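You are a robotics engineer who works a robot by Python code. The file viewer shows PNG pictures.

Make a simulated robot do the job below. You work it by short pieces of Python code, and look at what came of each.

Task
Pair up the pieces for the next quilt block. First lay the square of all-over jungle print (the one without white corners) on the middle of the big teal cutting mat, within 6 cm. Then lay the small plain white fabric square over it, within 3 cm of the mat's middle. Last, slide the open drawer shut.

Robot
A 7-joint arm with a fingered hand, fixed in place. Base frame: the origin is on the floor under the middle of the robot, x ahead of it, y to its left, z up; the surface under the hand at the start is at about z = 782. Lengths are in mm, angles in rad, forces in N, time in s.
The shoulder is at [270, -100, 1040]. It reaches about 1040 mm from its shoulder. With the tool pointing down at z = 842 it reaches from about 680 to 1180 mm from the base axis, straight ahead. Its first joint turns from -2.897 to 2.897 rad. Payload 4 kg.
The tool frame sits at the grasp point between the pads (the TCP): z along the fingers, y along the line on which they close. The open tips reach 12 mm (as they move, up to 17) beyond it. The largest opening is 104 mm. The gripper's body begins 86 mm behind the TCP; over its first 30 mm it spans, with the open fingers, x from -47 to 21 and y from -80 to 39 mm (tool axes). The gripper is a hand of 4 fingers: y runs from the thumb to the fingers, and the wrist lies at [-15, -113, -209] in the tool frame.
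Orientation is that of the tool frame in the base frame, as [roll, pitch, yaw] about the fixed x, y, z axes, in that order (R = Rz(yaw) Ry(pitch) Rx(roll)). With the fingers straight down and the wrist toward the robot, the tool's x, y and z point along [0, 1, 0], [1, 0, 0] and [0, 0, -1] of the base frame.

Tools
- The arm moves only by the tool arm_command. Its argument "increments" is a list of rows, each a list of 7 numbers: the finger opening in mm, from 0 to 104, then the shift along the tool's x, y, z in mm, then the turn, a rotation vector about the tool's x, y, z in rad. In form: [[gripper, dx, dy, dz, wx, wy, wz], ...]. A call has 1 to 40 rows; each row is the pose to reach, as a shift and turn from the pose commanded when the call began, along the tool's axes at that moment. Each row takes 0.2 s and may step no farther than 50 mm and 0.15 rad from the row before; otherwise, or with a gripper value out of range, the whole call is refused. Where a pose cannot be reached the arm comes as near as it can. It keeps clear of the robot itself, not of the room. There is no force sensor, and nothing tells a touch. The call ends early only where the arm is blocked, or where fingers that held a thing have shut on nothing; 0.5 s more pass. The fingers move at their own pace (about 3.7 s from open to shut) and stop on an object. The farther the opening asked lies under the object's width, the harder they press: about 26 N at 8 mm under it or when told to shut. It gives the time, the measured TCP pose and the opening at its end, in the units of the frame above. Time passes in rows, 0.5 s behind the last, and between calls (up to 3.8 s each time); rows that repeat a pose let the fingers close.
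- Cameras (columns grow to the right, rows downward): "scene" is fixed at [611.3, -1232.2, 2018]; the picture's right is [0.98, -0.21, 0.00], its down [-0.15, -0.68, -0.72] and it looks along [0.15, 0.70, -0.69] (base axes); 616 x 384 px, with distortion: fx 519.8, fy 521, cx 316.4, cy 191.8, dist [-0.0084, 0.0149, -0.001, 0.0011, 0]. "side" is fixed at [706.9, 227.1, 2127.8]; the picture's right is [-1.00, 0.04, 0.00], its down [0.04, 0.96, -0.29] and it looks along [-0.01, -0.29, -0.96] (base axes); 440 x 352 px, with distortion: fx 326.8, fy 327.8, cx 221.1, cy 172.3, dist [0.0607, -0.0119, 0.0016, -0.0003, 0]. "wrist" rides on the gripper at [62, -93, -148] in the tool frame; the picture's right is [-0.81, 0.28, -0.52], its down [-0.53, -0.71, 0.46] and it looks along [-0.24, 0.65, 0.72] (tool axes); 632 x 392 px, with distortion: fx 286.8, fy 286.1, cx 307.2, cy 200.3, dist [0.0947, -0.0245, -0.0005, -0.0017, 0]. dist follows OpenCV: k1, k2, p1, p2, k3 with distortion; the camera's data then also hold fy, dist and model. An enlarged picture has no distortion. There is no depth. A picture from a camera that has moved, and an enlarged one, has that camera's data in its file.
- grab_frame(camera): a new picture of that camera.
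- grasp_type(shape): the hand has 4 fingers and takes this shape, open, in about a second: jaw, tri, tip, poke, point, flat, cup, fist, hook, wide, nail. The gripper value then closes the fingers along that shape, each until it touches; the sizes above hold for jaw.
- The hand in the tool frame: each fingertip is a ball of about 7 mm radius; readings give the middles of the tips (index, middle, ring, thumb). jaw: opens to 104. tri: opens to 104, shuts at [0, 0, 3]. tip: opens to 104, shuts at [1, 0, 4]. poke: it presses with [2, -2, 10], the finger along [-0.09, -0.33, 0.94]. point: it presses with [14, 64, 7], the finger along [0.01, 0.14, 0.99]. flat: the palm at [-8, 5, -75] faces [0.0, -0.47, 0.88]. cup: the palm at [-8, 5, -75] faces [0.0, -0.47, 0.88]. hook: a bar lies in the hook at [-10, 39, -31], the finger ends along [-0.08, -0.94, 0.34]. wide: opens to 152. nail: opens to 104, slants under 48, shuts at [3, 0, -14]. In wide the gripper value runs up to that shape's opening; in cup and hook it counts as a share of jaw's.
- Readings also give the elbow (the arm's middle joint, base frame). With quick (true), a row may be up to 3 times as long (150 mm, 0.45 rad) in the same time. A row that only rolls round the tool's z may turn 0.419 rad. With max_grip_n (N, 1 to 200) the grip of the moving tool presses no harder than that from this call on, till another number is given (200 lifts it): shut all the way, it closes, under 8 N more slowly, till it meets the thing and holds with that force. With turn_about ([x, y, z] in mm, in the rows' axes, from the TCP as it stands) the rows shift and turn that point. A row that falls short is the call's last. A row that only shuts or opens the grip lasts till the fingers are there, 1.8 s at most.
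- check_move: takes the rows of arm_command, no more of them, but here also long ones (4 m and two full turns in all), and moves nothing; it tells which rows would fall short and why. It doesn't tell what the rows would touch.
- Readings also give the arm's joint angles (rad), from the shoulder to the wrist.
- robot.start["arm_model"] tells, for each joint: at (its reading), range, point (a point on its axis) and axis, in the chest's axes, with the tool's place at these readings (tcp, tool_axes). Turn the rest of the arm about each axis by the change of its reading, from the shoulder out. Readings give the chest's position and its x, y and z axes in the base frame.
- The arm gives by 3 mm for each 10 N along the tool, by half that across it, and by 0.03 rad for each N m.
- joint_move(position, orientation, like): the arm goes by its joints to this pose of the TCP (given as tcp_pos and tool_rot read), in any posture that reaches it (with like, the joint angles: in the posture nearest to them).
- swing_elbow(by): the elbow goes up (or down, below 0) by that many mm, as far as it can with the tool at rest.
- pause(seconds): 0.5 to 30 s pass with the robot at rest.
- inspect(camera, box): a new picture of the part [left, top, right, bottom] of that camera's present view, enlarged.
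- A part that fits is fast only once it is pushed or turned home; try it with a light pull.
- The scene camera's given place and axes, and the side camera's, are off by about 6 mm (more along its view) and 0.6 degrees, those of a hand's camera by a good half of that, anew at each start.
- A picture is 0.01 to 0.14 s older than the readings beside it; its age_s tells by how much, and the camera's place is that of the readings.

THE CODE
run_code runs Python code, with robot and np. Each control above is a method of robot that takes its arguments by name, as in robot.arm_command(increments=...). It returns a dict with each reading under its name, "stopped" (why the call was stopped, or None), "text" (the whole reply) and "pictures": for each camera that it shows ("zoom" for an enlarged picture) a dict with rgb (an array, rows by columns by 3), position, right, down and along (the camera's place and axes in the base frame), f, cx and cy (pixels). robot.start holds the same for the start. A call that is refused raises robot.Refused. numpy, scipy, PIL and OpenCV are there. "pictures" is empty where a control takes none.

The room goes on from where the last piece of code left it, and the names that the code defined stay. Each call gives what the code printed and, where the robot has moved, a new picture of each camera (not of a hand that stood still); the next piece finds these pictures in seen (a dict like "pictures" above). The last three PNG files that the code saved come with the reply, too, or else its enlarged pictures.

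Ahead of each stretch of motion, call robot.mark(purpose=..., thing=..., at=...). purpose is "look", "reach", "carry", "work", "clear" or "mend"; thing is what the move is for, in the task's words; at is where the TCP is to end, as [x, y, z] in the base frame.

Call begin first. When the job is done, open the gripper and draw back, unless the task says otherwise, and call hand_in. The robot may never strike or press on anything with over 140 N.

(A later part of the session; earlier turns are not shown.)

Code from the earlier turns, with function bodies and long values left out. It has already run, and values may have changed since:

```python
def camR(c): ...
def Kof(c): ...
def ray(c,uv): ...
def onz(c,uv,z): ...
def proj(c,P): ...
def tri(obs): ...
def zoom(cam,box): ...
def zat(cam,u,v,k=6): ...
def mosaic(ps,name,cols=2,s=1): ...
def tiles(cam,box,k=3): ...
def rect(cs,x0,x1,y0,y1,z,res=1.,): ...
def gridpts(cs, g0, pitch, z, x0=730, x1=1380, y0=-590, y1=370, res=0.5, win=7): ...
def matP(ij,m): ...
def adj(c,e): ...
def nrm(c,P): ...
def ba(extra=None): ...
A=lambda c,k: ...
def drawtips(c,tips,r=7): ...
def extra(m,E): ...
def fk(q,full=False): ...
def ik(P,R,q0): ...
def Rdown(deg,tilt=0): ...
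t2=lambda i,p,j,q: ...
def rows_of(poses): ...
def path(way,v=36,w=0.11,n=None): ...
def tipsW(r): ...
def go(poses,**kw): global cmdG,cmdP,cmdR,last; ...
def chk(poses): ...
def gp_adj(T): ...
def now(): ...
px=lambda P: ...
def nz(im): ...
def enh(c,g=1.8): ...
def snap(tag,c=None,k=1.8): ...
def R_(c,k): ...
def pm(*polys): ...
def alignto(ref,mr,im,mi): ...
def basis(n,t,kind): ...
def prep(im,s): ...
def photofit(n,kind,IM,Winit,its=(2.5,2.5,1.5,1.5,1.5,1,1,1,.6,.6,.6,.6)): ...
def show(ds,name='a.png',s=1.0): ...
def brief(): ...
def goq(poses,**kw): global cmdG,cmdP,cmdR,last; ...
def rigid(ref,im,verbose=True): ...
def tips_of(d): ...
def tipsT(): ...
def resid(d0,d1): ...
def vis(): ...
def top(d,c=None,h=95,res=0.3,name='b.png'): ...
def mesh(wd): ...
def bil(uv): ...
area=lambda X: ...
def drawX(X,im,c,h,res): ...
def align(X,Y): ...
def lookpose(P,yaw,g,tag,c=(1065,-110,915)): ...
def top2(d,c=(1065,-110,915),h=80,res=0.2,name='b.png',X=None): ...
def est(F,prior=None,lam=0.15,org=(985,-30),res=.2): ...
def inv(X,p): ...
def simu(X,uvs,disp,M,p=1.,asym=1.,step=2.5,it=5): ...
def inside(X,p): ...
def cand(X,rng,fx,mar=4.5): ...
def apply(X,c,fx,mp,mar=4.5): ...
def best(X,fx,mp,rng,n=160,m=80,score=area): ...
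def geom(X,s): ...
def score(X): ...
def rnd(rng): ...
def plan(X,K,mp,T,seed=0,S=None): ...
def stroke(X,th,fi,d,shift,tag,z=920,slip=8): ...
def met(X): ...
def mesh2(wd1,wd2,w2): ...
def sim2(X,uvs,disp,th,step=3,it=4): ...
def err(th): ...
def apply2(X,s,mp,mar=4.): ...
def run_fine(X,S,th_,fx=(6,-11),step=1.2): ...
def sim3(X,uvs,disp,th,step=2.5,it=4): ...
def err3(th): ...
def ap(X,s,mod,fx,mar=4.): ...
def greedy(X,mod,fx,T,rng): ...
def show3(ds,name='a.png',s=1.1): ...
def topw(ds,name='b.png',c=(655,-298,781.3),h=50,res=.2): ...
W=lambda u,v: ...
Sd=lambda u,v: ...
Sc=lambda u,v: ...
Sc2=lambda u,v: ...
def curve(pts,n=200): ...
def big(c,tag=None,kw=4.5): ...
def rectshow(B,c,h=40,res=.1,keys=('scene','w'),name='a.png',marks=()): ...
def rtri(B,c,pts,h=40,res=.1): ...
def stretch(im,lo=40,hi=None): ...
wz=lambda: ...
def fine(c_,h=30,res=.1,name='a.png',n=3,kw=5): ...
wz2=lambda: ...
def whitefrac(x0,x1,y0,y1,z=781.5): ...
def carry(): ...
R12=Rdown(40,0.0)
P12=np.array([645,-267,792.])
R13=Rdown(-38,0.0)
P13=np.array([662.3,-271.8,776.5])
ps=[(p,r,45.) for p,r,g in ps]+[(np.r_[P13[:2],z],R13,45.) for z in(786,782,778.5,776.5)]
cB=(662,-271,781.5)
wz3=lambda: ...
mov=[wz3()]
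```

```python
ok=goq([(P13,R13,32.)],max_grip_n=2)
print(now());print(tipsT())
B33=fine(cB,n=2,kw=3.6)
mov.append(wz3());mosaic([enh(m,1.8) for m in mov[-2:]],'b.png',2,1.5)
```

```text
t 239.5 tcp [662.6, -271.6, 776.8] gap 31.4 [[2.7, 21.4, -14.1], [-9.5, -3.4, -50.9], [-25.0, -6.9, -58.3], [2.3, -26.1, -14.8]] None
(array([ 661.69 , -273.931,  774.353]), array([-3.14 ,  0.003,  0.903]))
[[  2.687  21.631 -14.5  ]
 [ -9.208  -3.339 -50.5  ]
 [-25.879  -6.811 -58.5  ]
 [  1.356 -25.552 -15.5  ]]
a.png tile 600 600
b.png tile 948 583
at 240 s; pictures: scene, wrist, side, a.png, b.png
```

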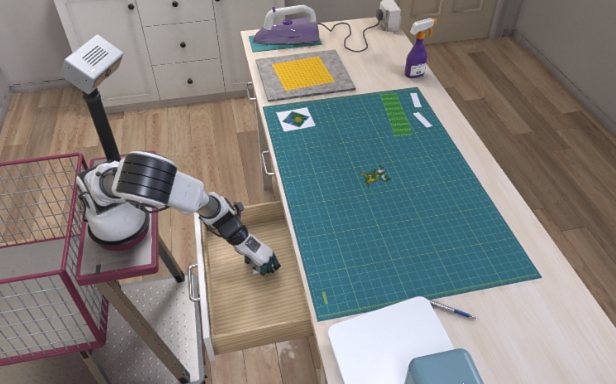

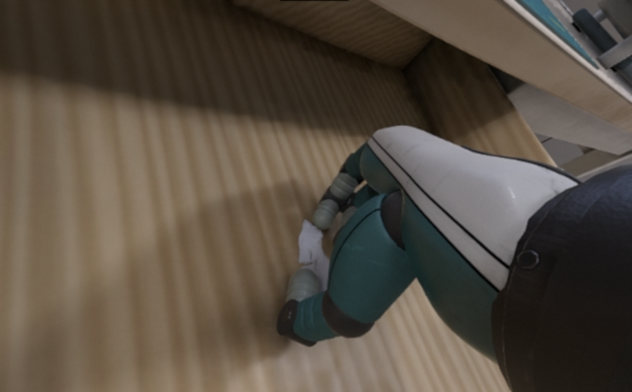

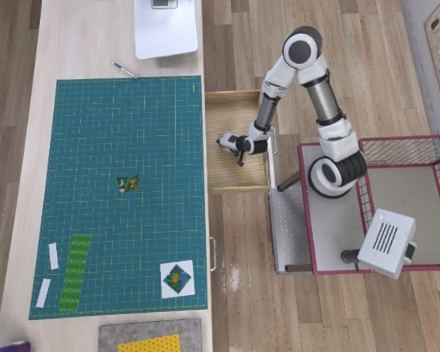

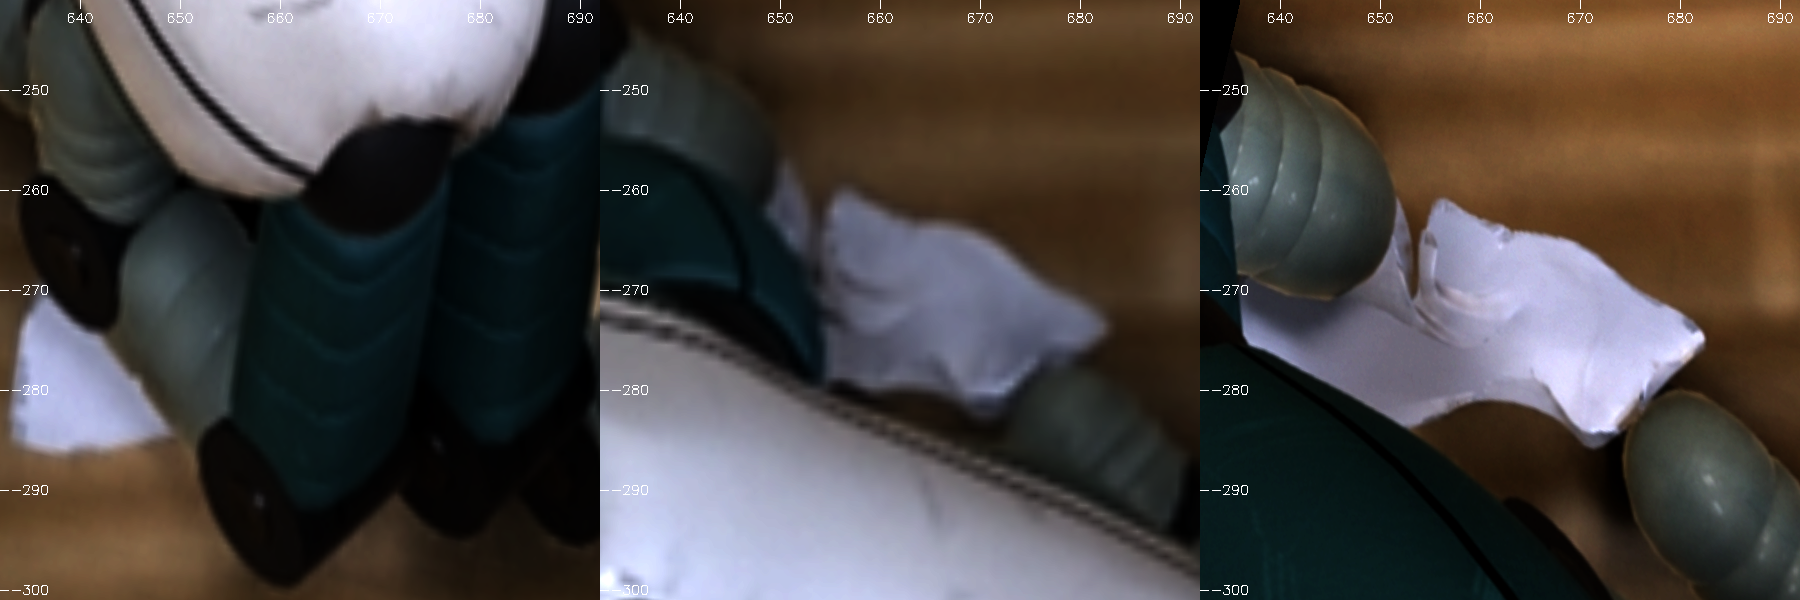

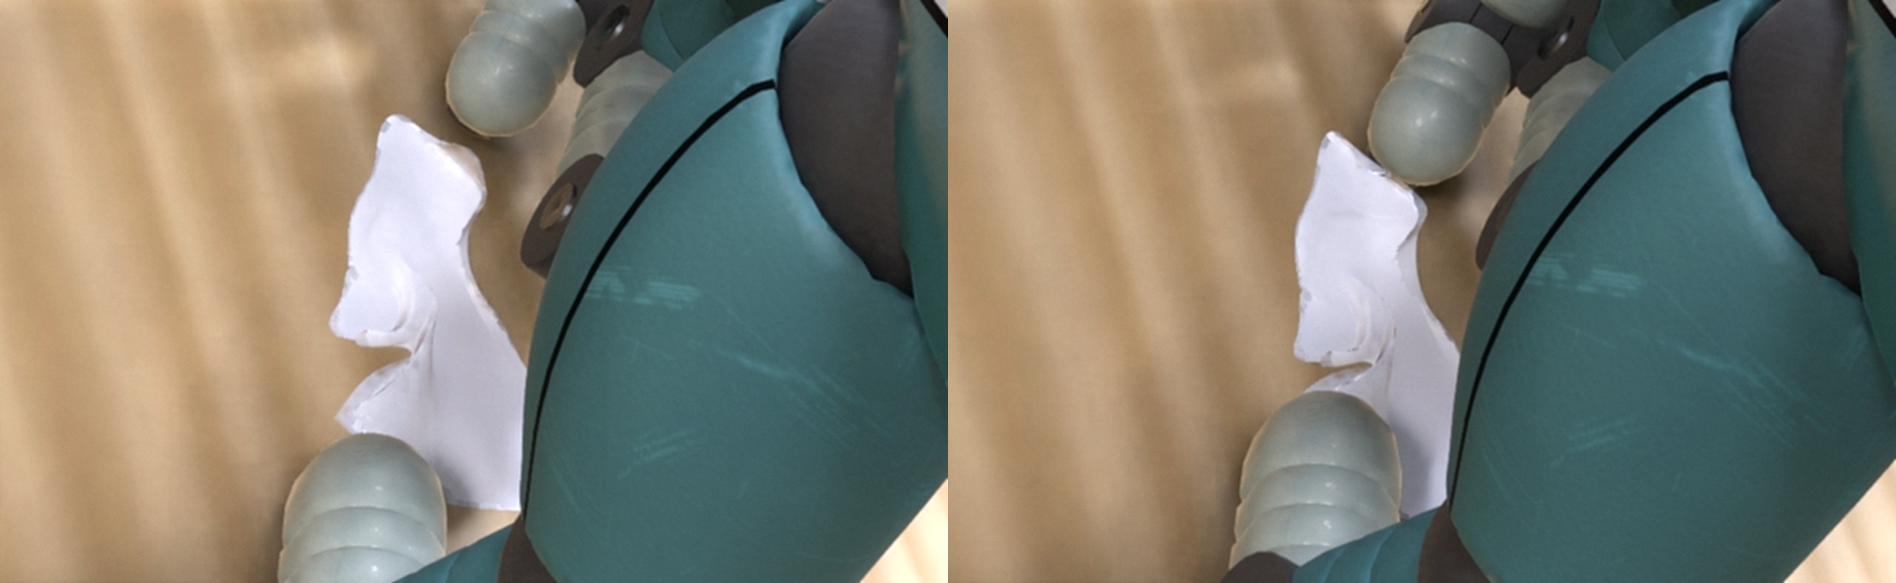

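```python
ok=goq([(P13,R13,22.)],max_grip_n=2)
print(now());print(tipsT())
B34=fine(cB,n=2,kw=3.6)
mov.append(wz3());mosaic([enh(m,1.8) for m in mov[-2:]],'b.png',2,1.5)
```

```text
t 240.2 tcp [662.6, -271.6, 776.7] gap 24.7 [[2.7, 18.0, -13.8], [-9.1, -3.5, -51.0], [-25.0, -7.5, -59.6], [1.5, -22.0, -14.9]] None
(array([ 661.695, -273.933,  774.355]), array([-3.14 ,  0.003,  0.903]))
[[  2.416  18.036 -14.5  ]
 [ -9.208  -3.339 -51.5  ]
 [-25.879  -6.811 -59.5  ]
 [  1.627 -21.956 -15.5  ]]
a.png tile 600 600
b.png tile 948 583
at 240 s; pictures: scene, wrist, side, a.png, b.png
```

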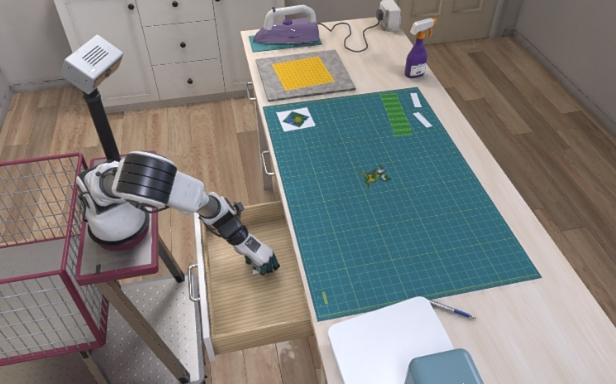

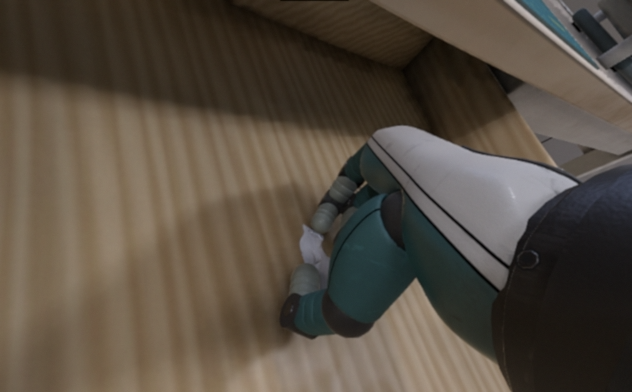

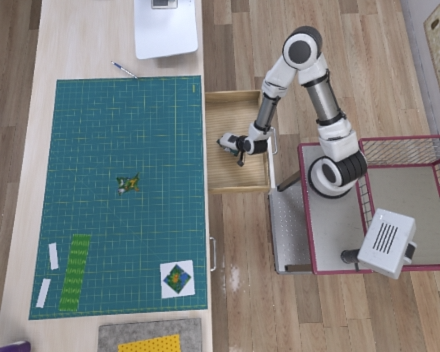

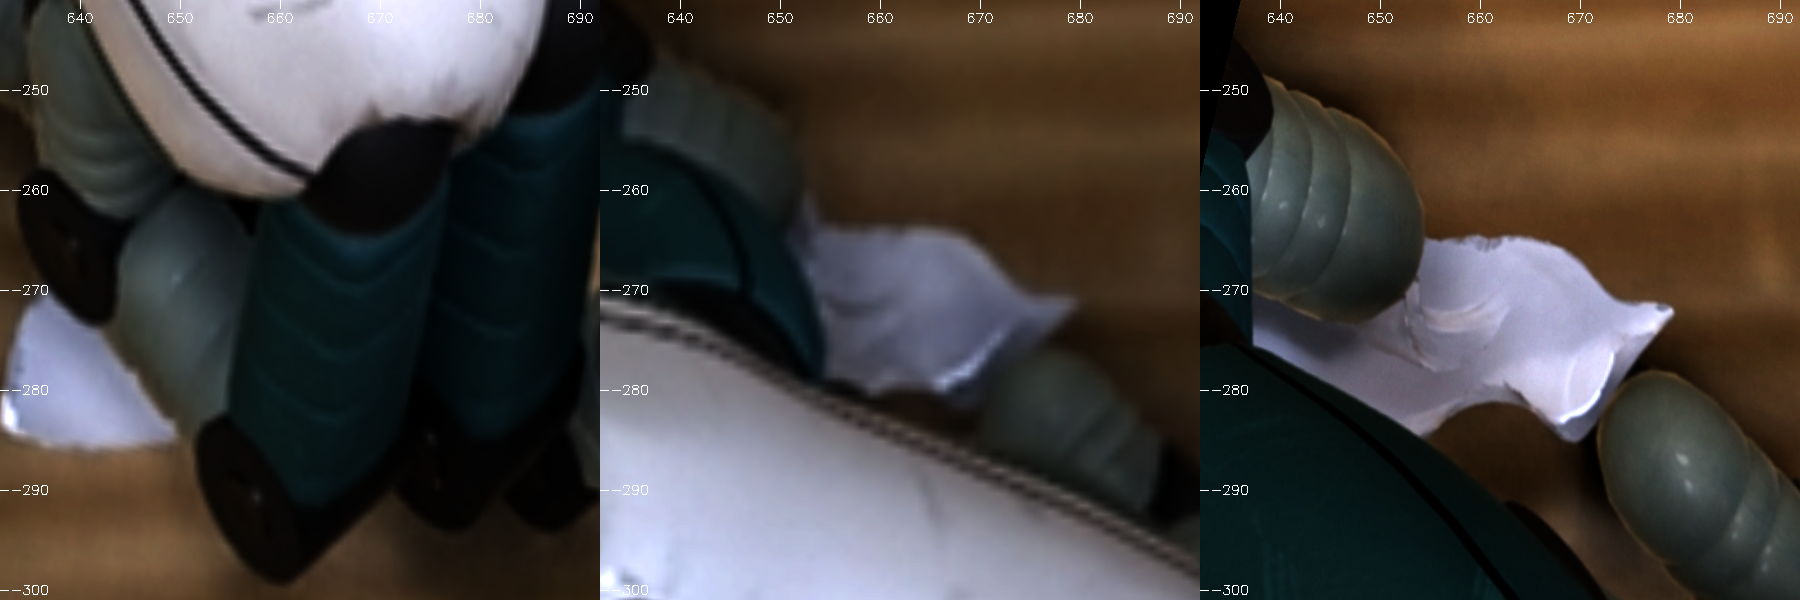

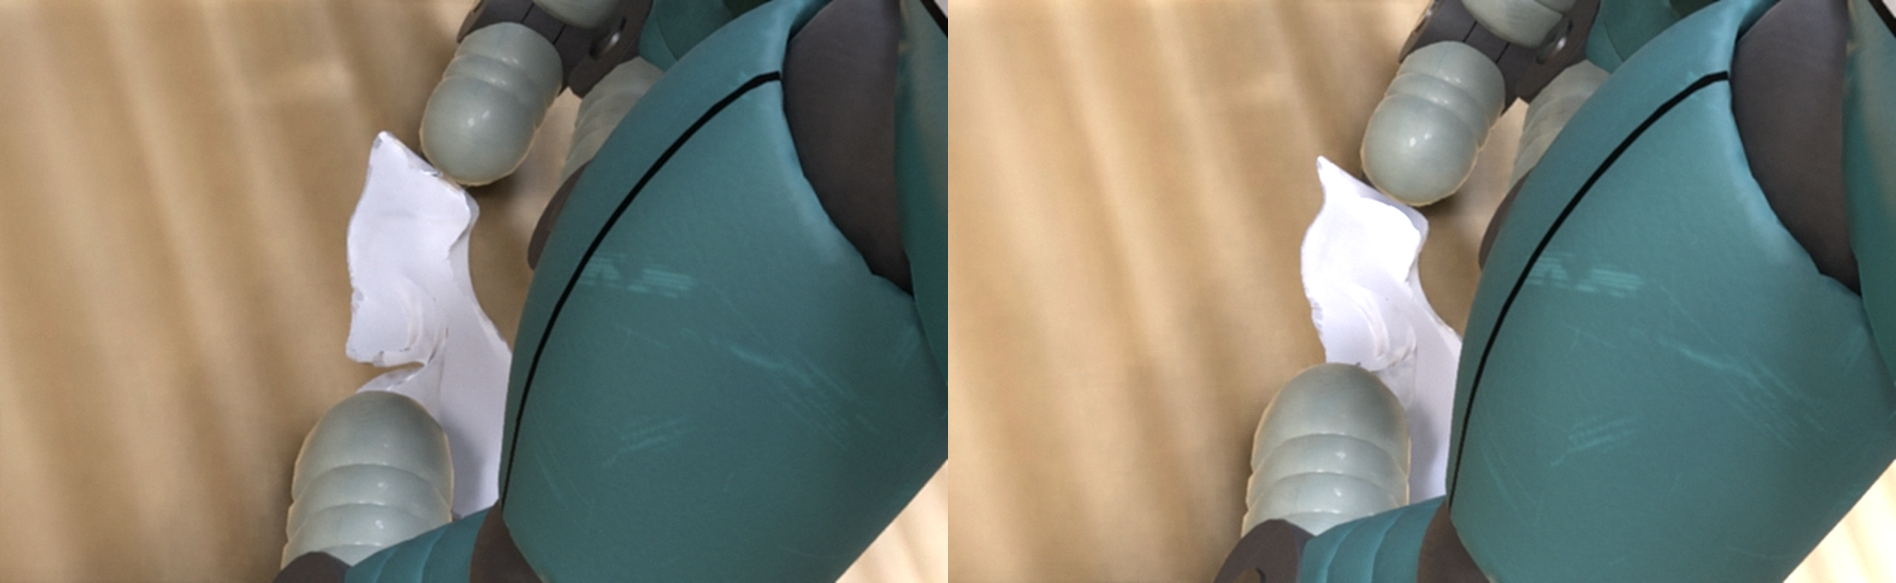

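```python
ok=goq([(P13,R13,14.)],max_grip_n=2)
print(now());print(tipsT())
cF=(660,-272,781.5);B35=fine(cF,h=20,res=.0625,n=2,kw=5)
wz4=lambda: robot.inspect(camera='wrist',box=[265,215,375,285])['pictures']['zoom']
mov=[wz4()];mosaic([enh(m,1.5) for m in mov[-2:]],'b.png',2,1.5)
```

```text
t 240.9 tcp [662.6, -271.6, 776.8] gap 20.6 [[3.0, 16.6, -14.4], [-9.1, -3.5, -51.0], [-25.0, -7.5, -59.6], [2.0, -18.6, -16.0]] None
(array([ 661.695, -273.933,  774.355]), array([-3.14 ,  0.003,  0.903]))
[[  2.589  16.632 -14.5  ]
 [ -9.208  -3.339 -51.5  ]
 [-25.879  -6.811 -59.5  ]
 [  1.283 -19.149 -16.5  ]]
a.png tile 640 640
b.png tile 948 583
at 241 s; pictures: scene, wrist, side, a.png, b.png
```

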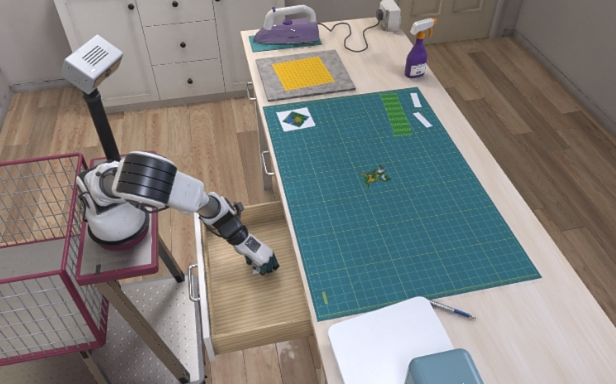

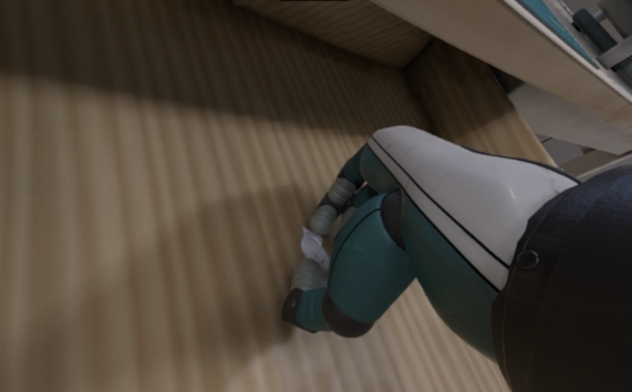

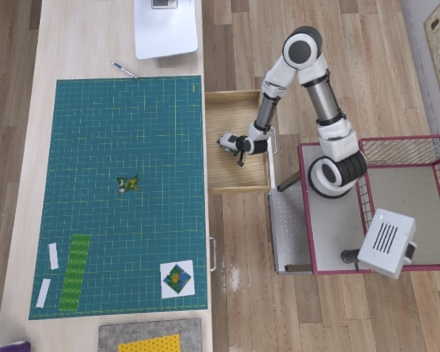

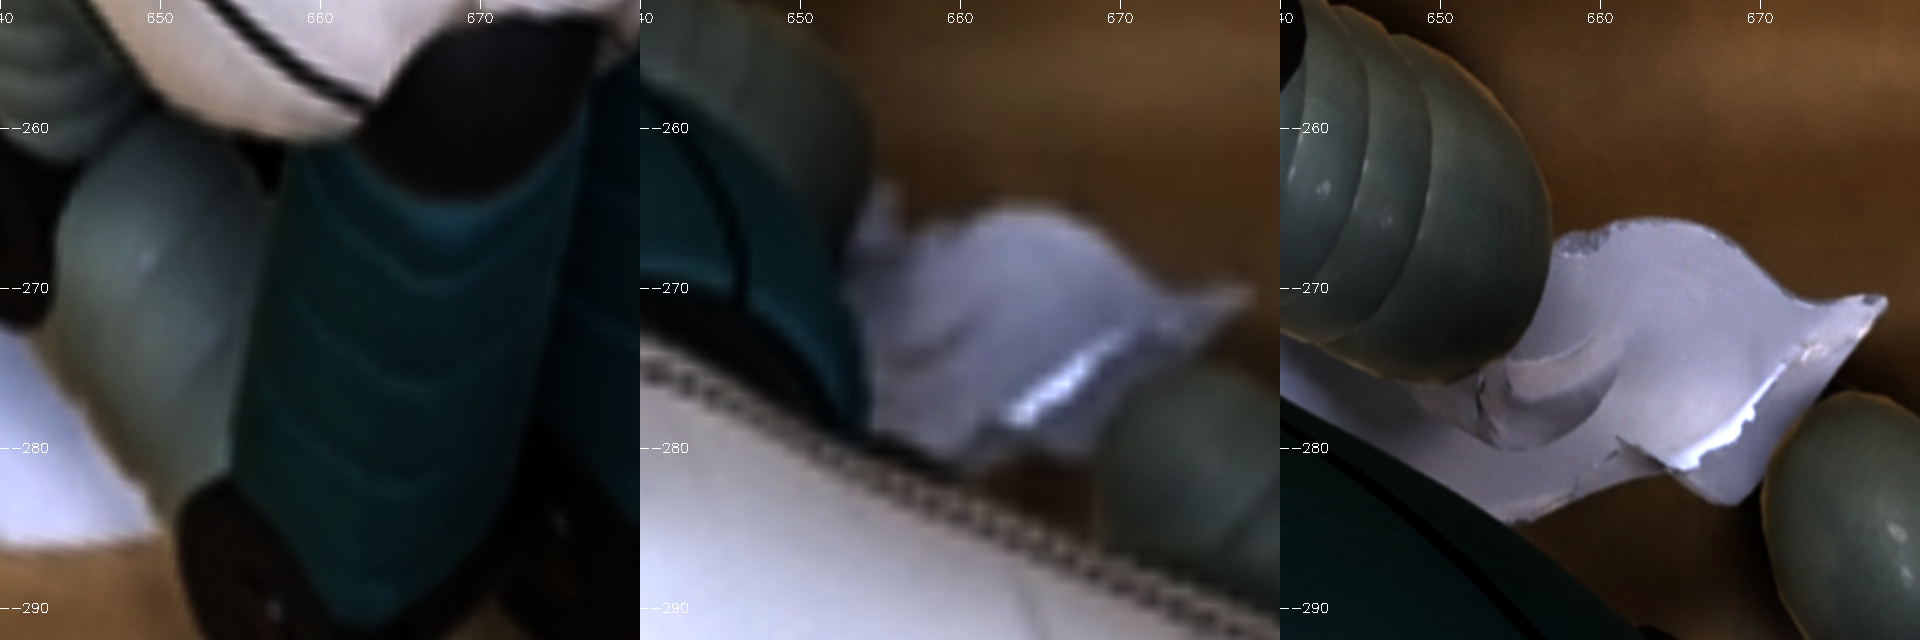

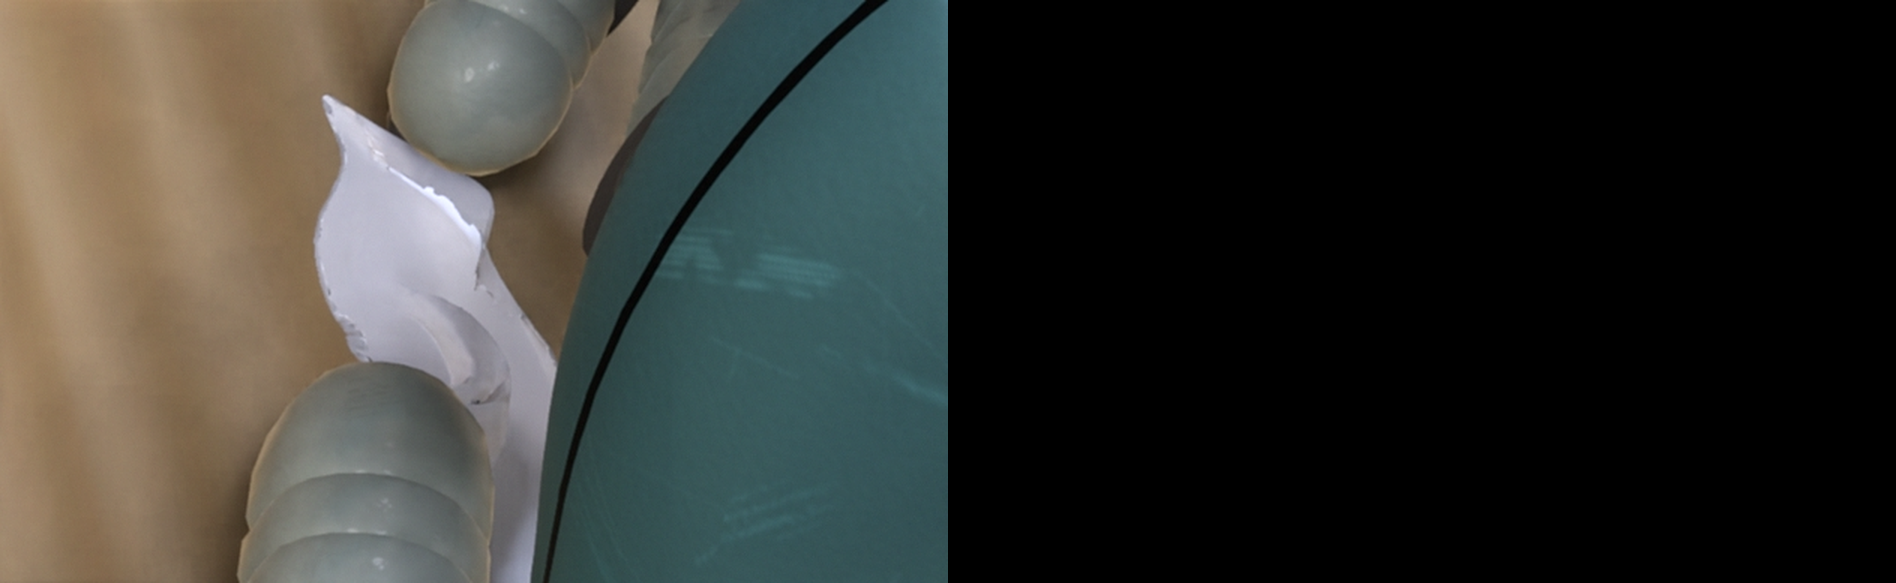

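```python
P13b=P13+[0,0,-1.8];R13b=Rdown(-38,-0.7)
ok=goq([(P13b,R13b,8.),(P13b+[0,0,-.3],R13b,8.),(P13b,R13b,8.)],max_grip_n=3)
print(now());print(tipsT())
B36=fine(cF,h=20,res=.0625,n=2,kw=5)
mov.append(wz4());mosaic([enh(m,1.5) for m in mov[-2:]],'b.png',2,1.5)
```

```text
t 242.0 tcp [663.3, -273.5, 775.3] gap 11.5 [[3.5, 10.7, -14.2], [-8.8, -3.7, -52.2], [-25.1, -5.6, -61.5], [1.5, -15.0, -16.1]] None
(array([ 662.613, -274.343,  773.884]), array([3.131, 0.006, 0.904]))
[[  2.49   11.807 -14.157]
 [ -9.823  -3.476 -53.346]
 [-25.264  -5.274 -61.369]
 [  0.766 -14.738 -16.481]]
a.png tile 640 640
b.png tile 948 583
at 242 s; pictures: scene, wrist, side, a.png, b.png
```

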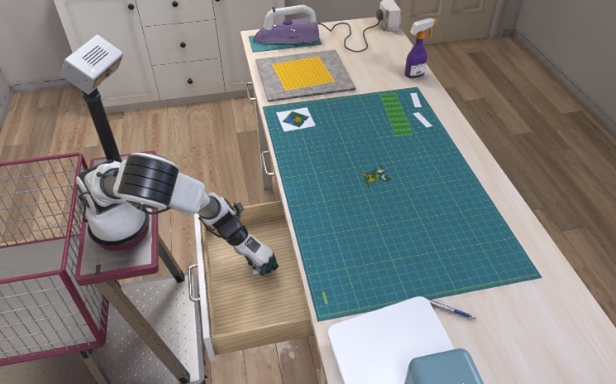

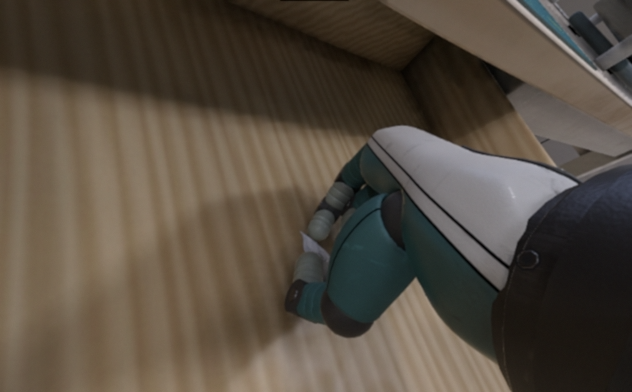

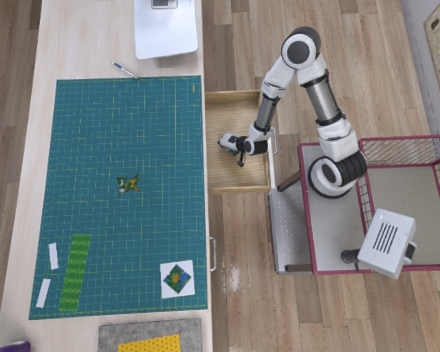

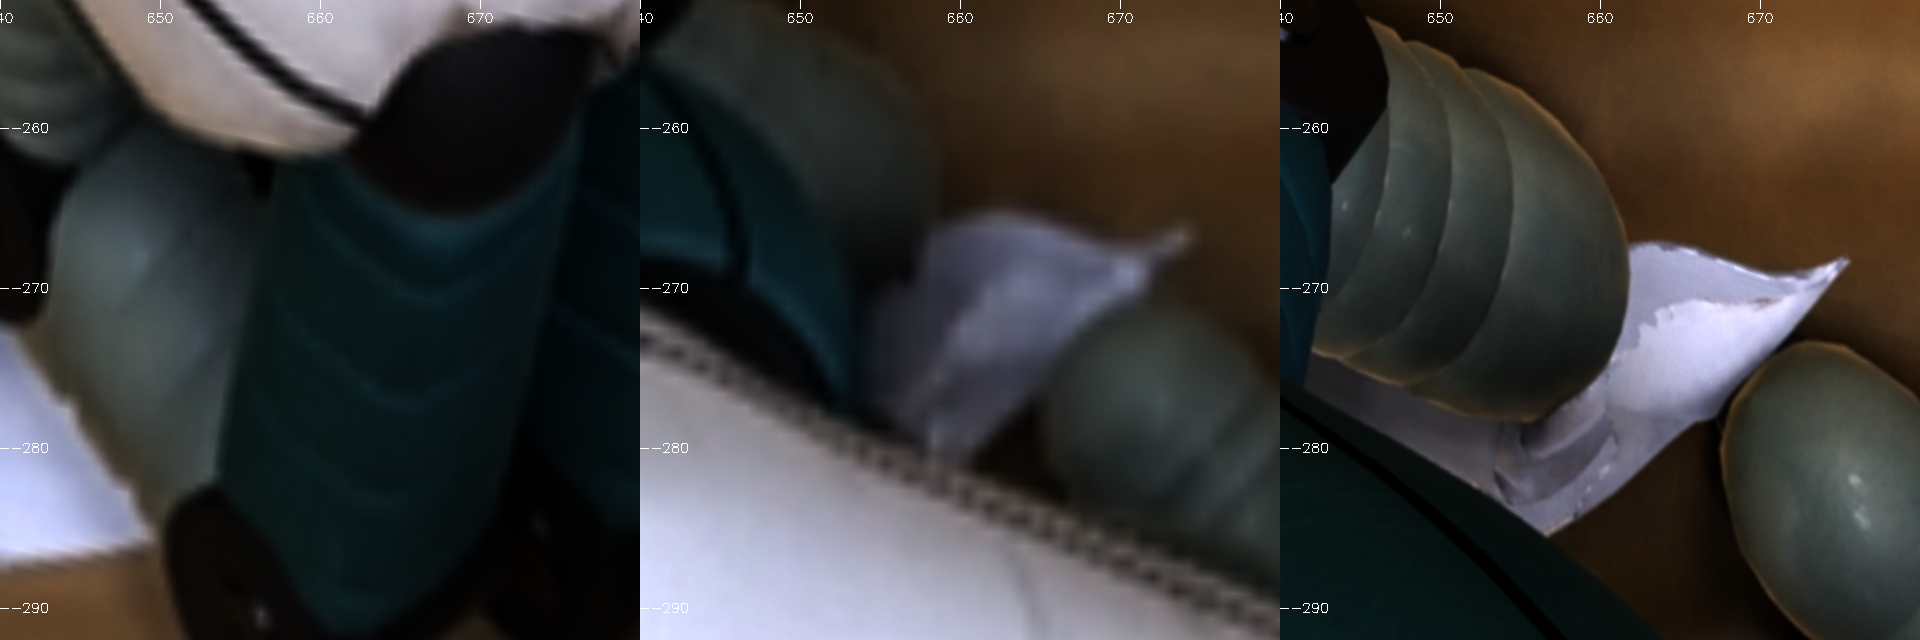

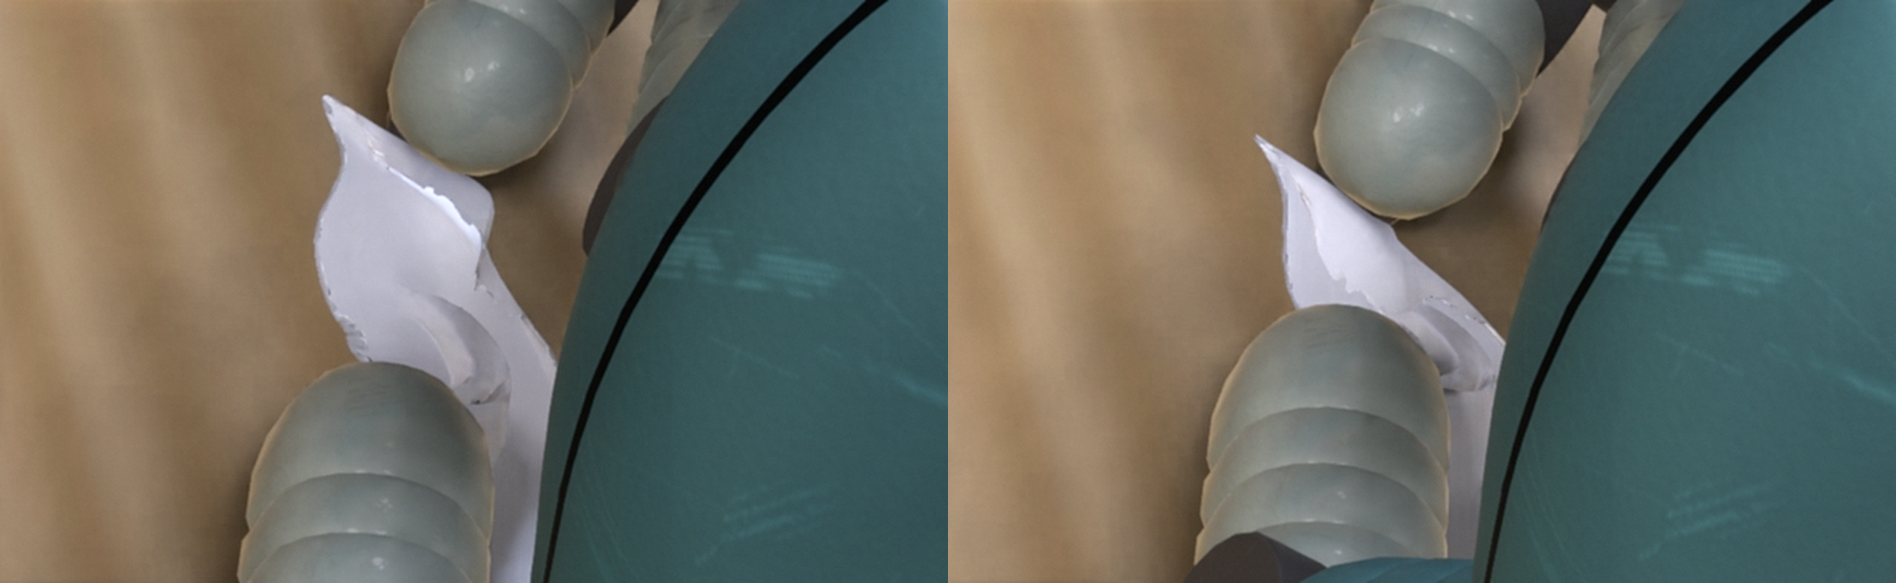

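```python
ok=goq([(P13b+[0,0,-.3],R13b,3.),(P13b,R13b,3.)],max_grip_n=3)
print(now());print(tipsT())
B37=fine(cF,h=20,res=.0625,n=2,kw=5)
mov.append(wz4());mosaic([enh(m,1.5) for m in mov[-2:]],'b.png',2,1.5)
```

```text
t 242.9 tcp [663.3, -273.5, 775.2] gap 4.7 [[4.6, 7.0, -14.2], [-8.8, -3.7, -52.2], [-25.1, -5.6, -61.5], [1.8, -10.9, -16.3]] None
(array([ 662.509, -274.349,  773.788]), array([3.131, 0.006, 0.904]))
[[  3.007   7.596 -14.208]
 [ -9.823  -3.476 -53.346]
 [-25.264  -5.274 -61.369]
 [  1.652 -10.355 -16.428]]
a.png tile 640 640
b.png tile 948 583
at 243 s; pictures: scene, wrist, side, a.png, b.png
```

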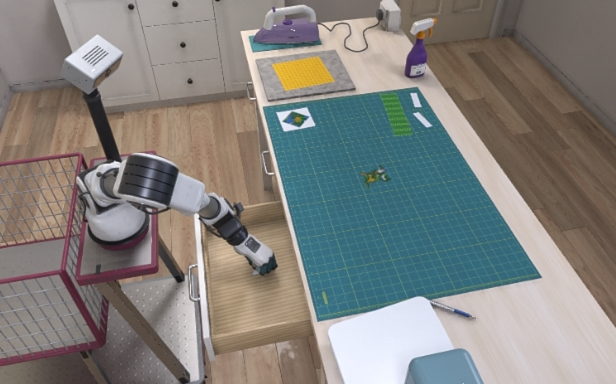

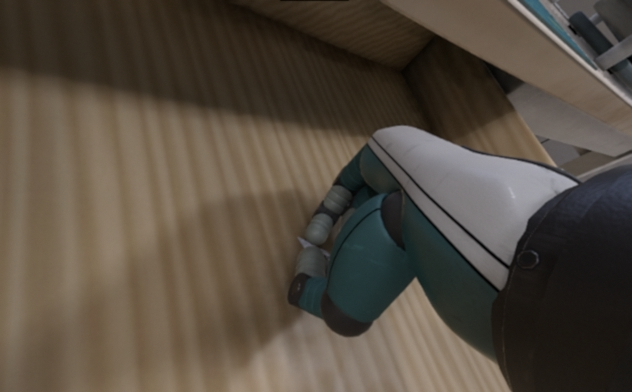

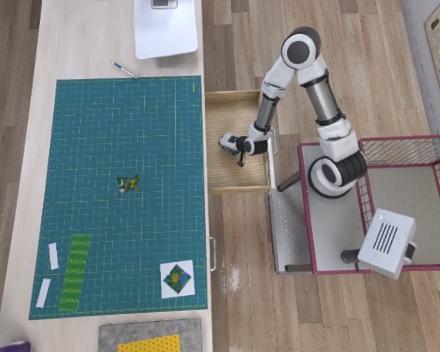

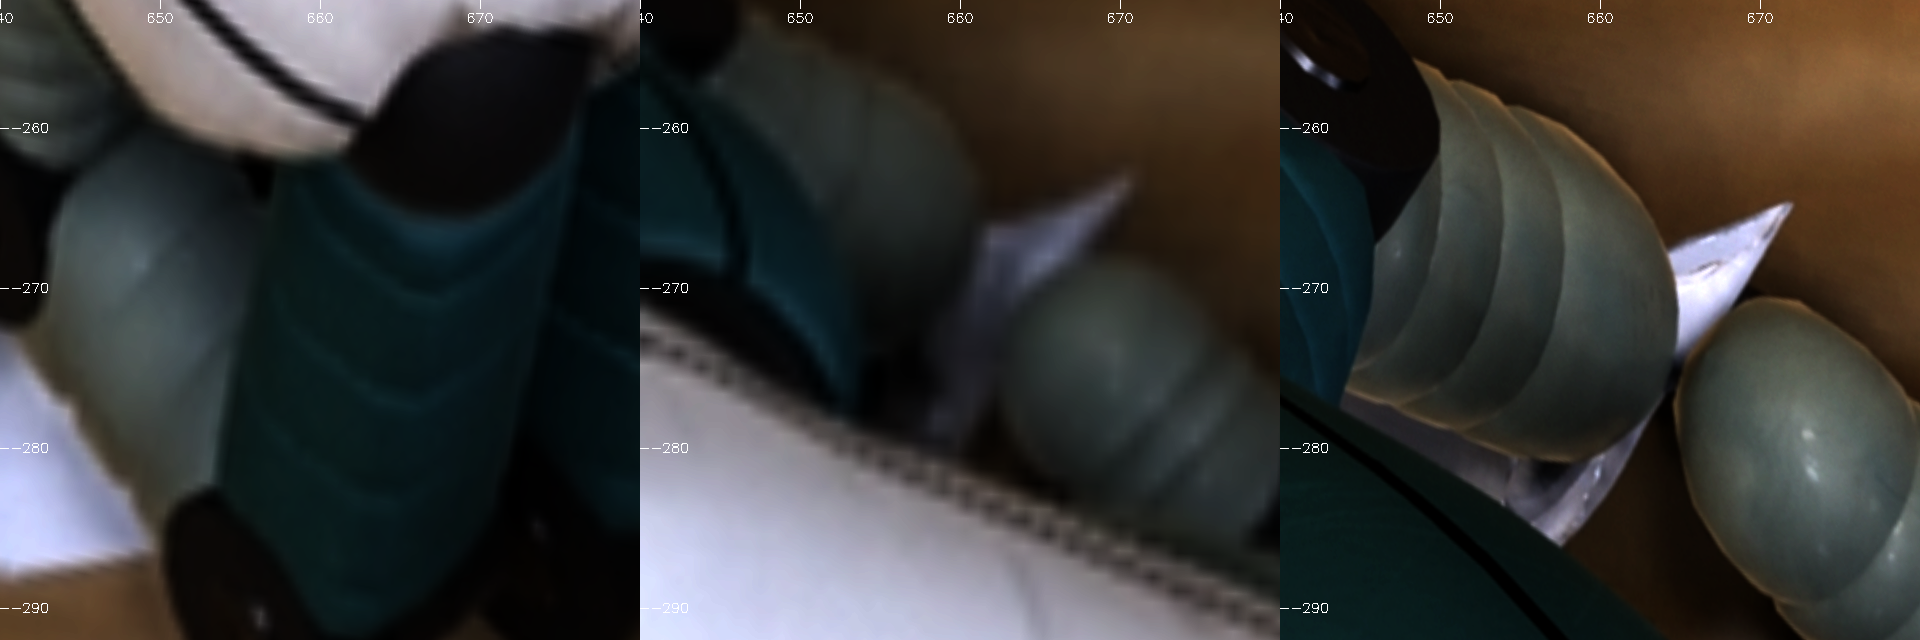

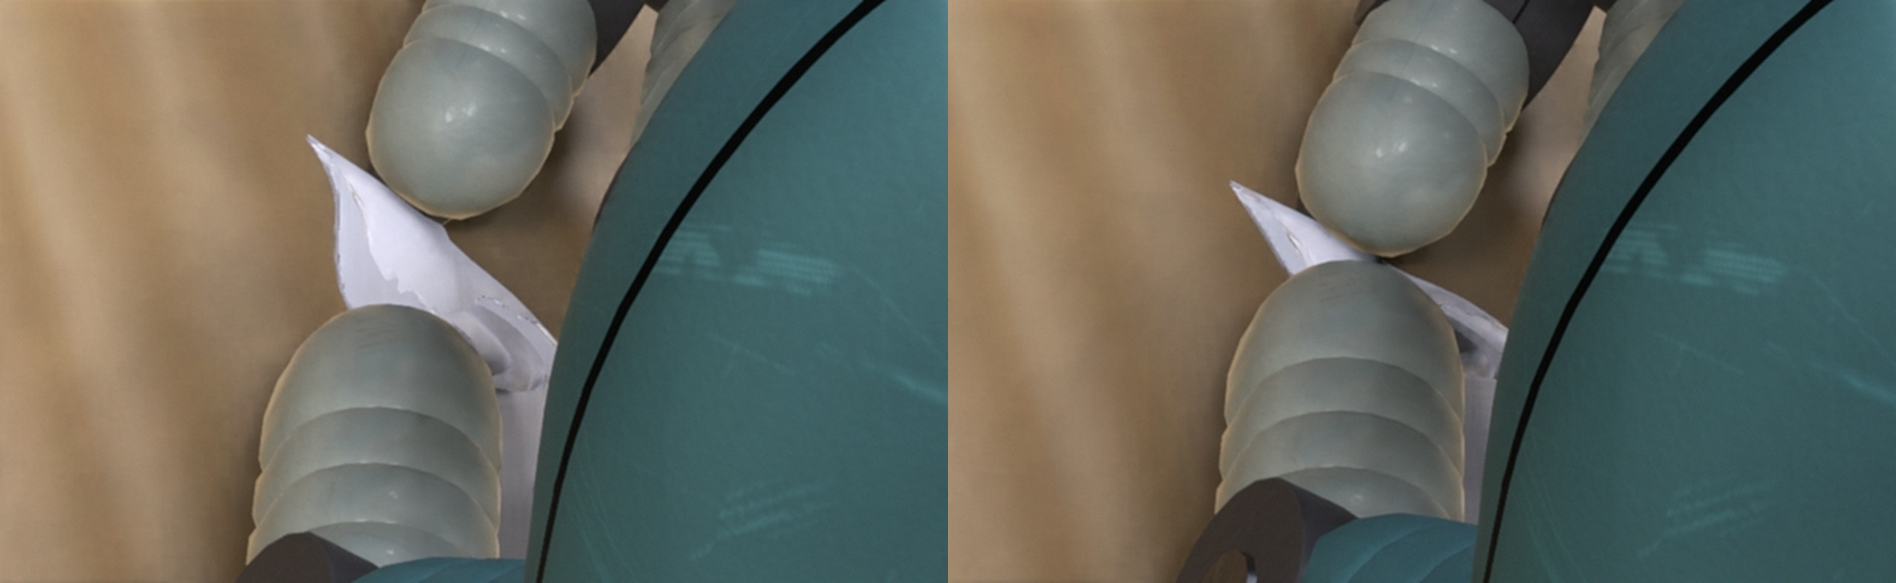

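```python
robot.mark(purpose='carry',thing='small plain white fabric square',at=[float(P13[0]),float(P13[1]),790])
xy=P13[:2]
ok=goq([(np.r_[xy,z],R13b,0.) for z in(774.2,773.8,774.2,773.8,776,781,787,790)],max_grip_n=5)
print(now());print(tipsT())
cB=(656,-273,781.5);B38=fine(cB,n=2,kw=3.6)
mov.append(wz4());mosaic([enh(m,1.5) for m in mov[-2:]],'b.png',2,1.5)
```

```text
t 244.8 tcp [661.8, -273.0, 790.3] gap 0.1 [[5.4, 4.3, -14.5], [-9.4, -3.0, -57.8], [-24.8, -4.4, -64.1], [2.4, -7.8, -16.2]] None
(array([ 662.368, -274.354,  788.757]), array([3.131, 0.006, 0.906]))
[[  4.14    4.17  -13.95 ]
 [ -9.208  -2.642 -57.037]
 [-25.264  -5.241 -64.069]
 [  2.711  -7.379 -16.091]]
a.png tile 600 600
b.png tile 948 583
at 245 s; pictures: scene, wrist, side, a.png, b.png
```

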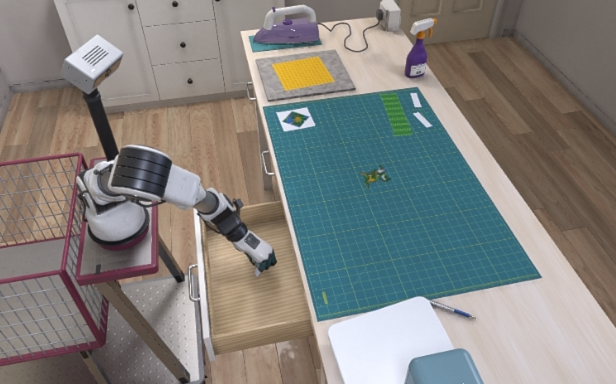

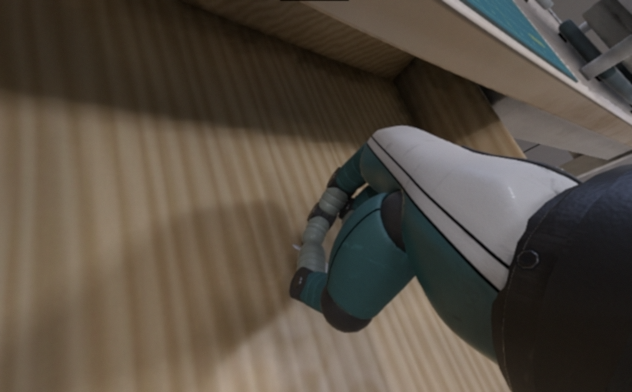

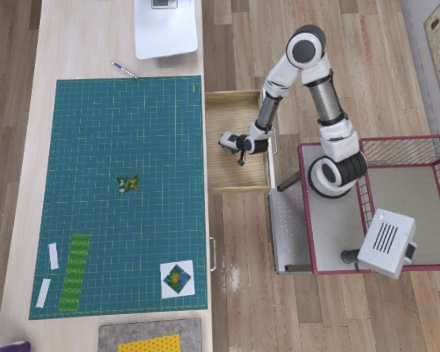

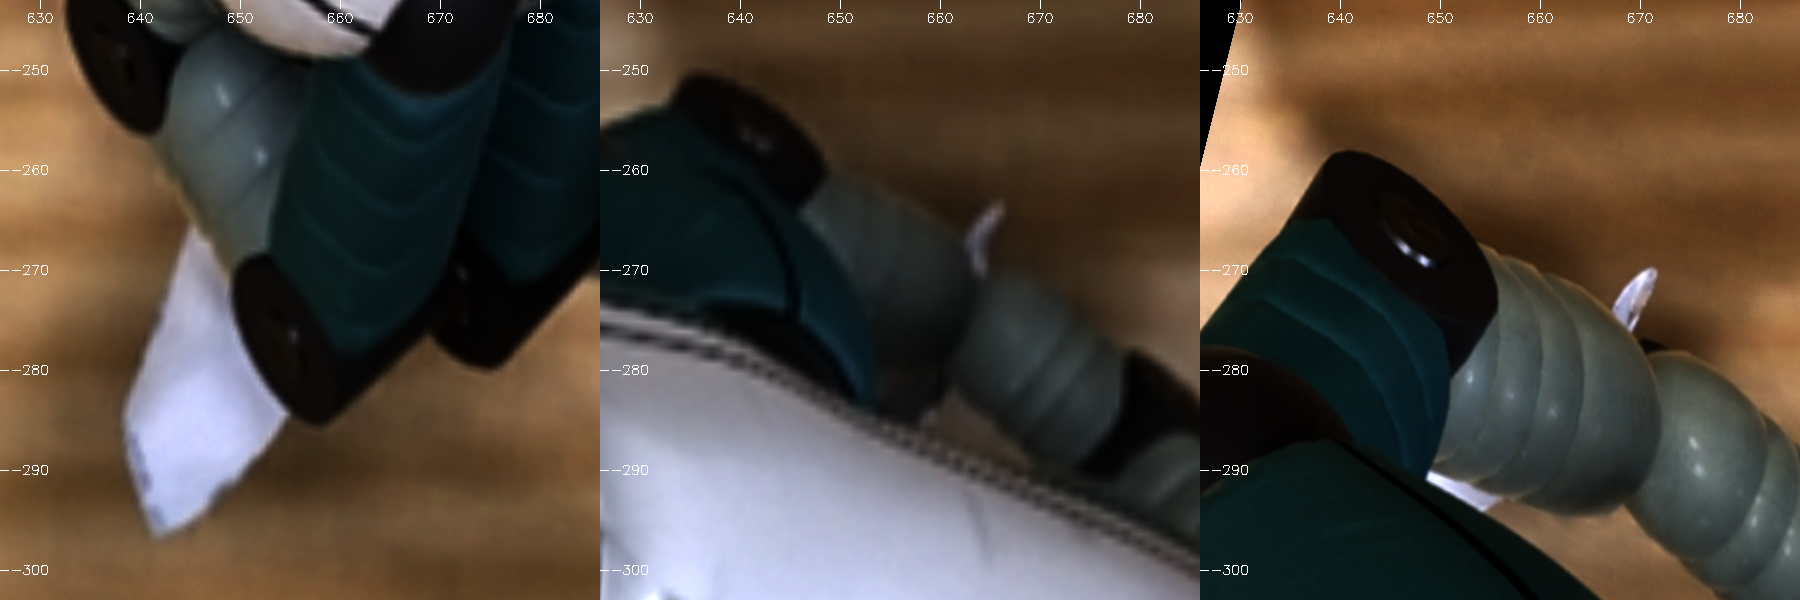

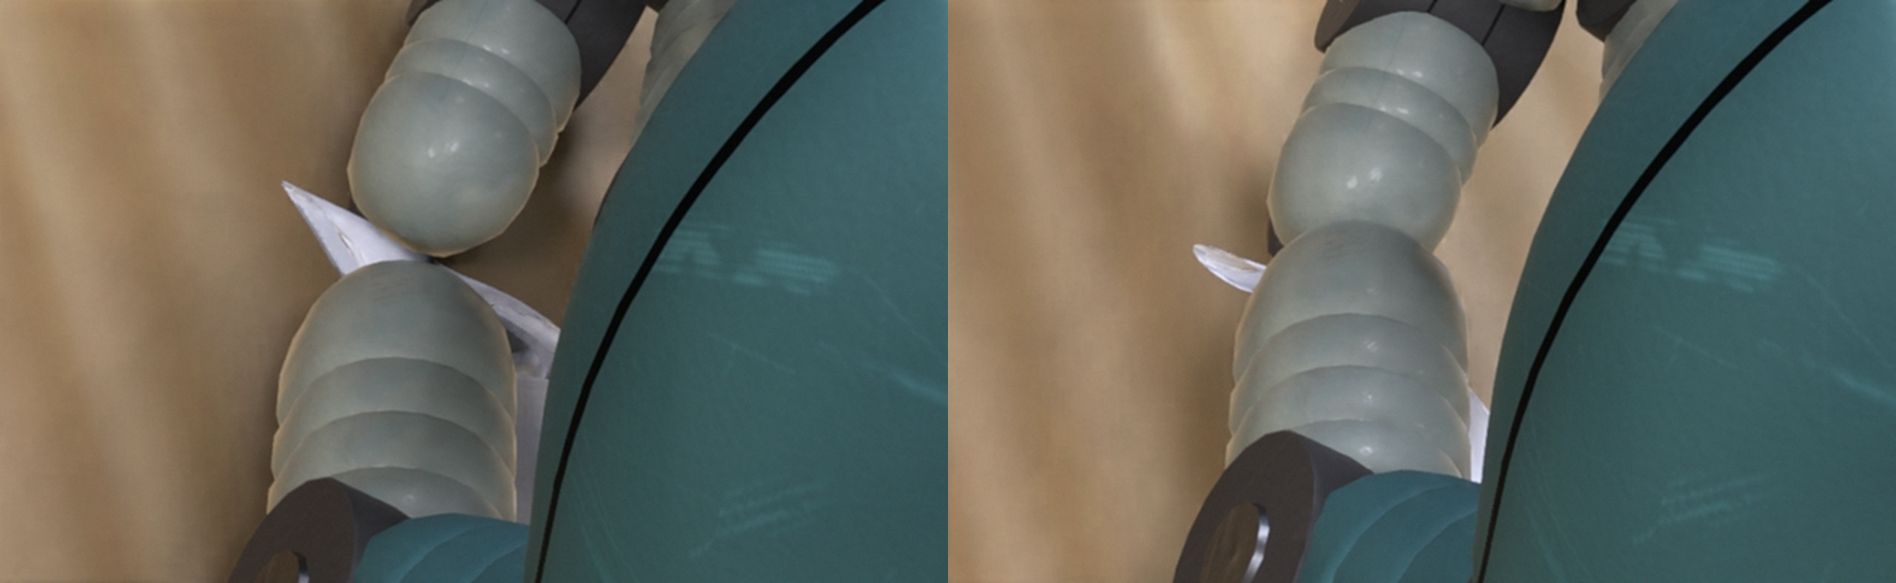

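```python
P14=np.array([1061,-103,975.]);R14=Rdown(-25,-0.7)
ps=path([(np.array([664,-272,850.]),R13b,0.),(np.array([690,-262,955.]),R13b,0.),(np.array([800,-215,992.]),Rdown(-34,-0.7),0.),(P14,R14,0.)],v=36)
t=robot.check_move(increments=rows_of(ps))['text'];print(t)
robot.mark(purpose='carry',thing='small plain white fabric square',at=P14.tolist())
if 'every row' in t: ok=goq(ps)
print(now());print(tipsT())
d9=snap('w over',(1061,-103,955),3.0)
mosaic([enh(d9['w'],1.3),enh(d9['scene'],1.1),enh(d9['side'],1.1)],'a.png',3,1.1)
```

```text
every row is in reach
fingertips at the last pose, as now bent (base frame): [[1067.0, -100.0, 988.0], [1054.0, -109.0, 1031.0], [1045.0, -123.0, 1038.0], [1055.0, -97.0, 990.0]]
t 249.2 tcp [1061.7, -102.5, 972.5] gap 0.1 [[5.4, 4.3, -14.5], [-9.4, -3.0, -57.8], [-24.8, -4.4, -64.1], [2.4, -7.8, -16.2]] None
(array([1061.907, -104.288,  971.868]), array([3.126, 0.008, 1.132]))
[[  5.255   4.329 -12.948]
 [ -8.396  -3.124 -56.042]
 [-24.888  -5.278 -63.069]
 [  2.902  -7.79  -15.096]]
a.png tile 695 427
at 250 s; pictures: scene, wrist, side
```

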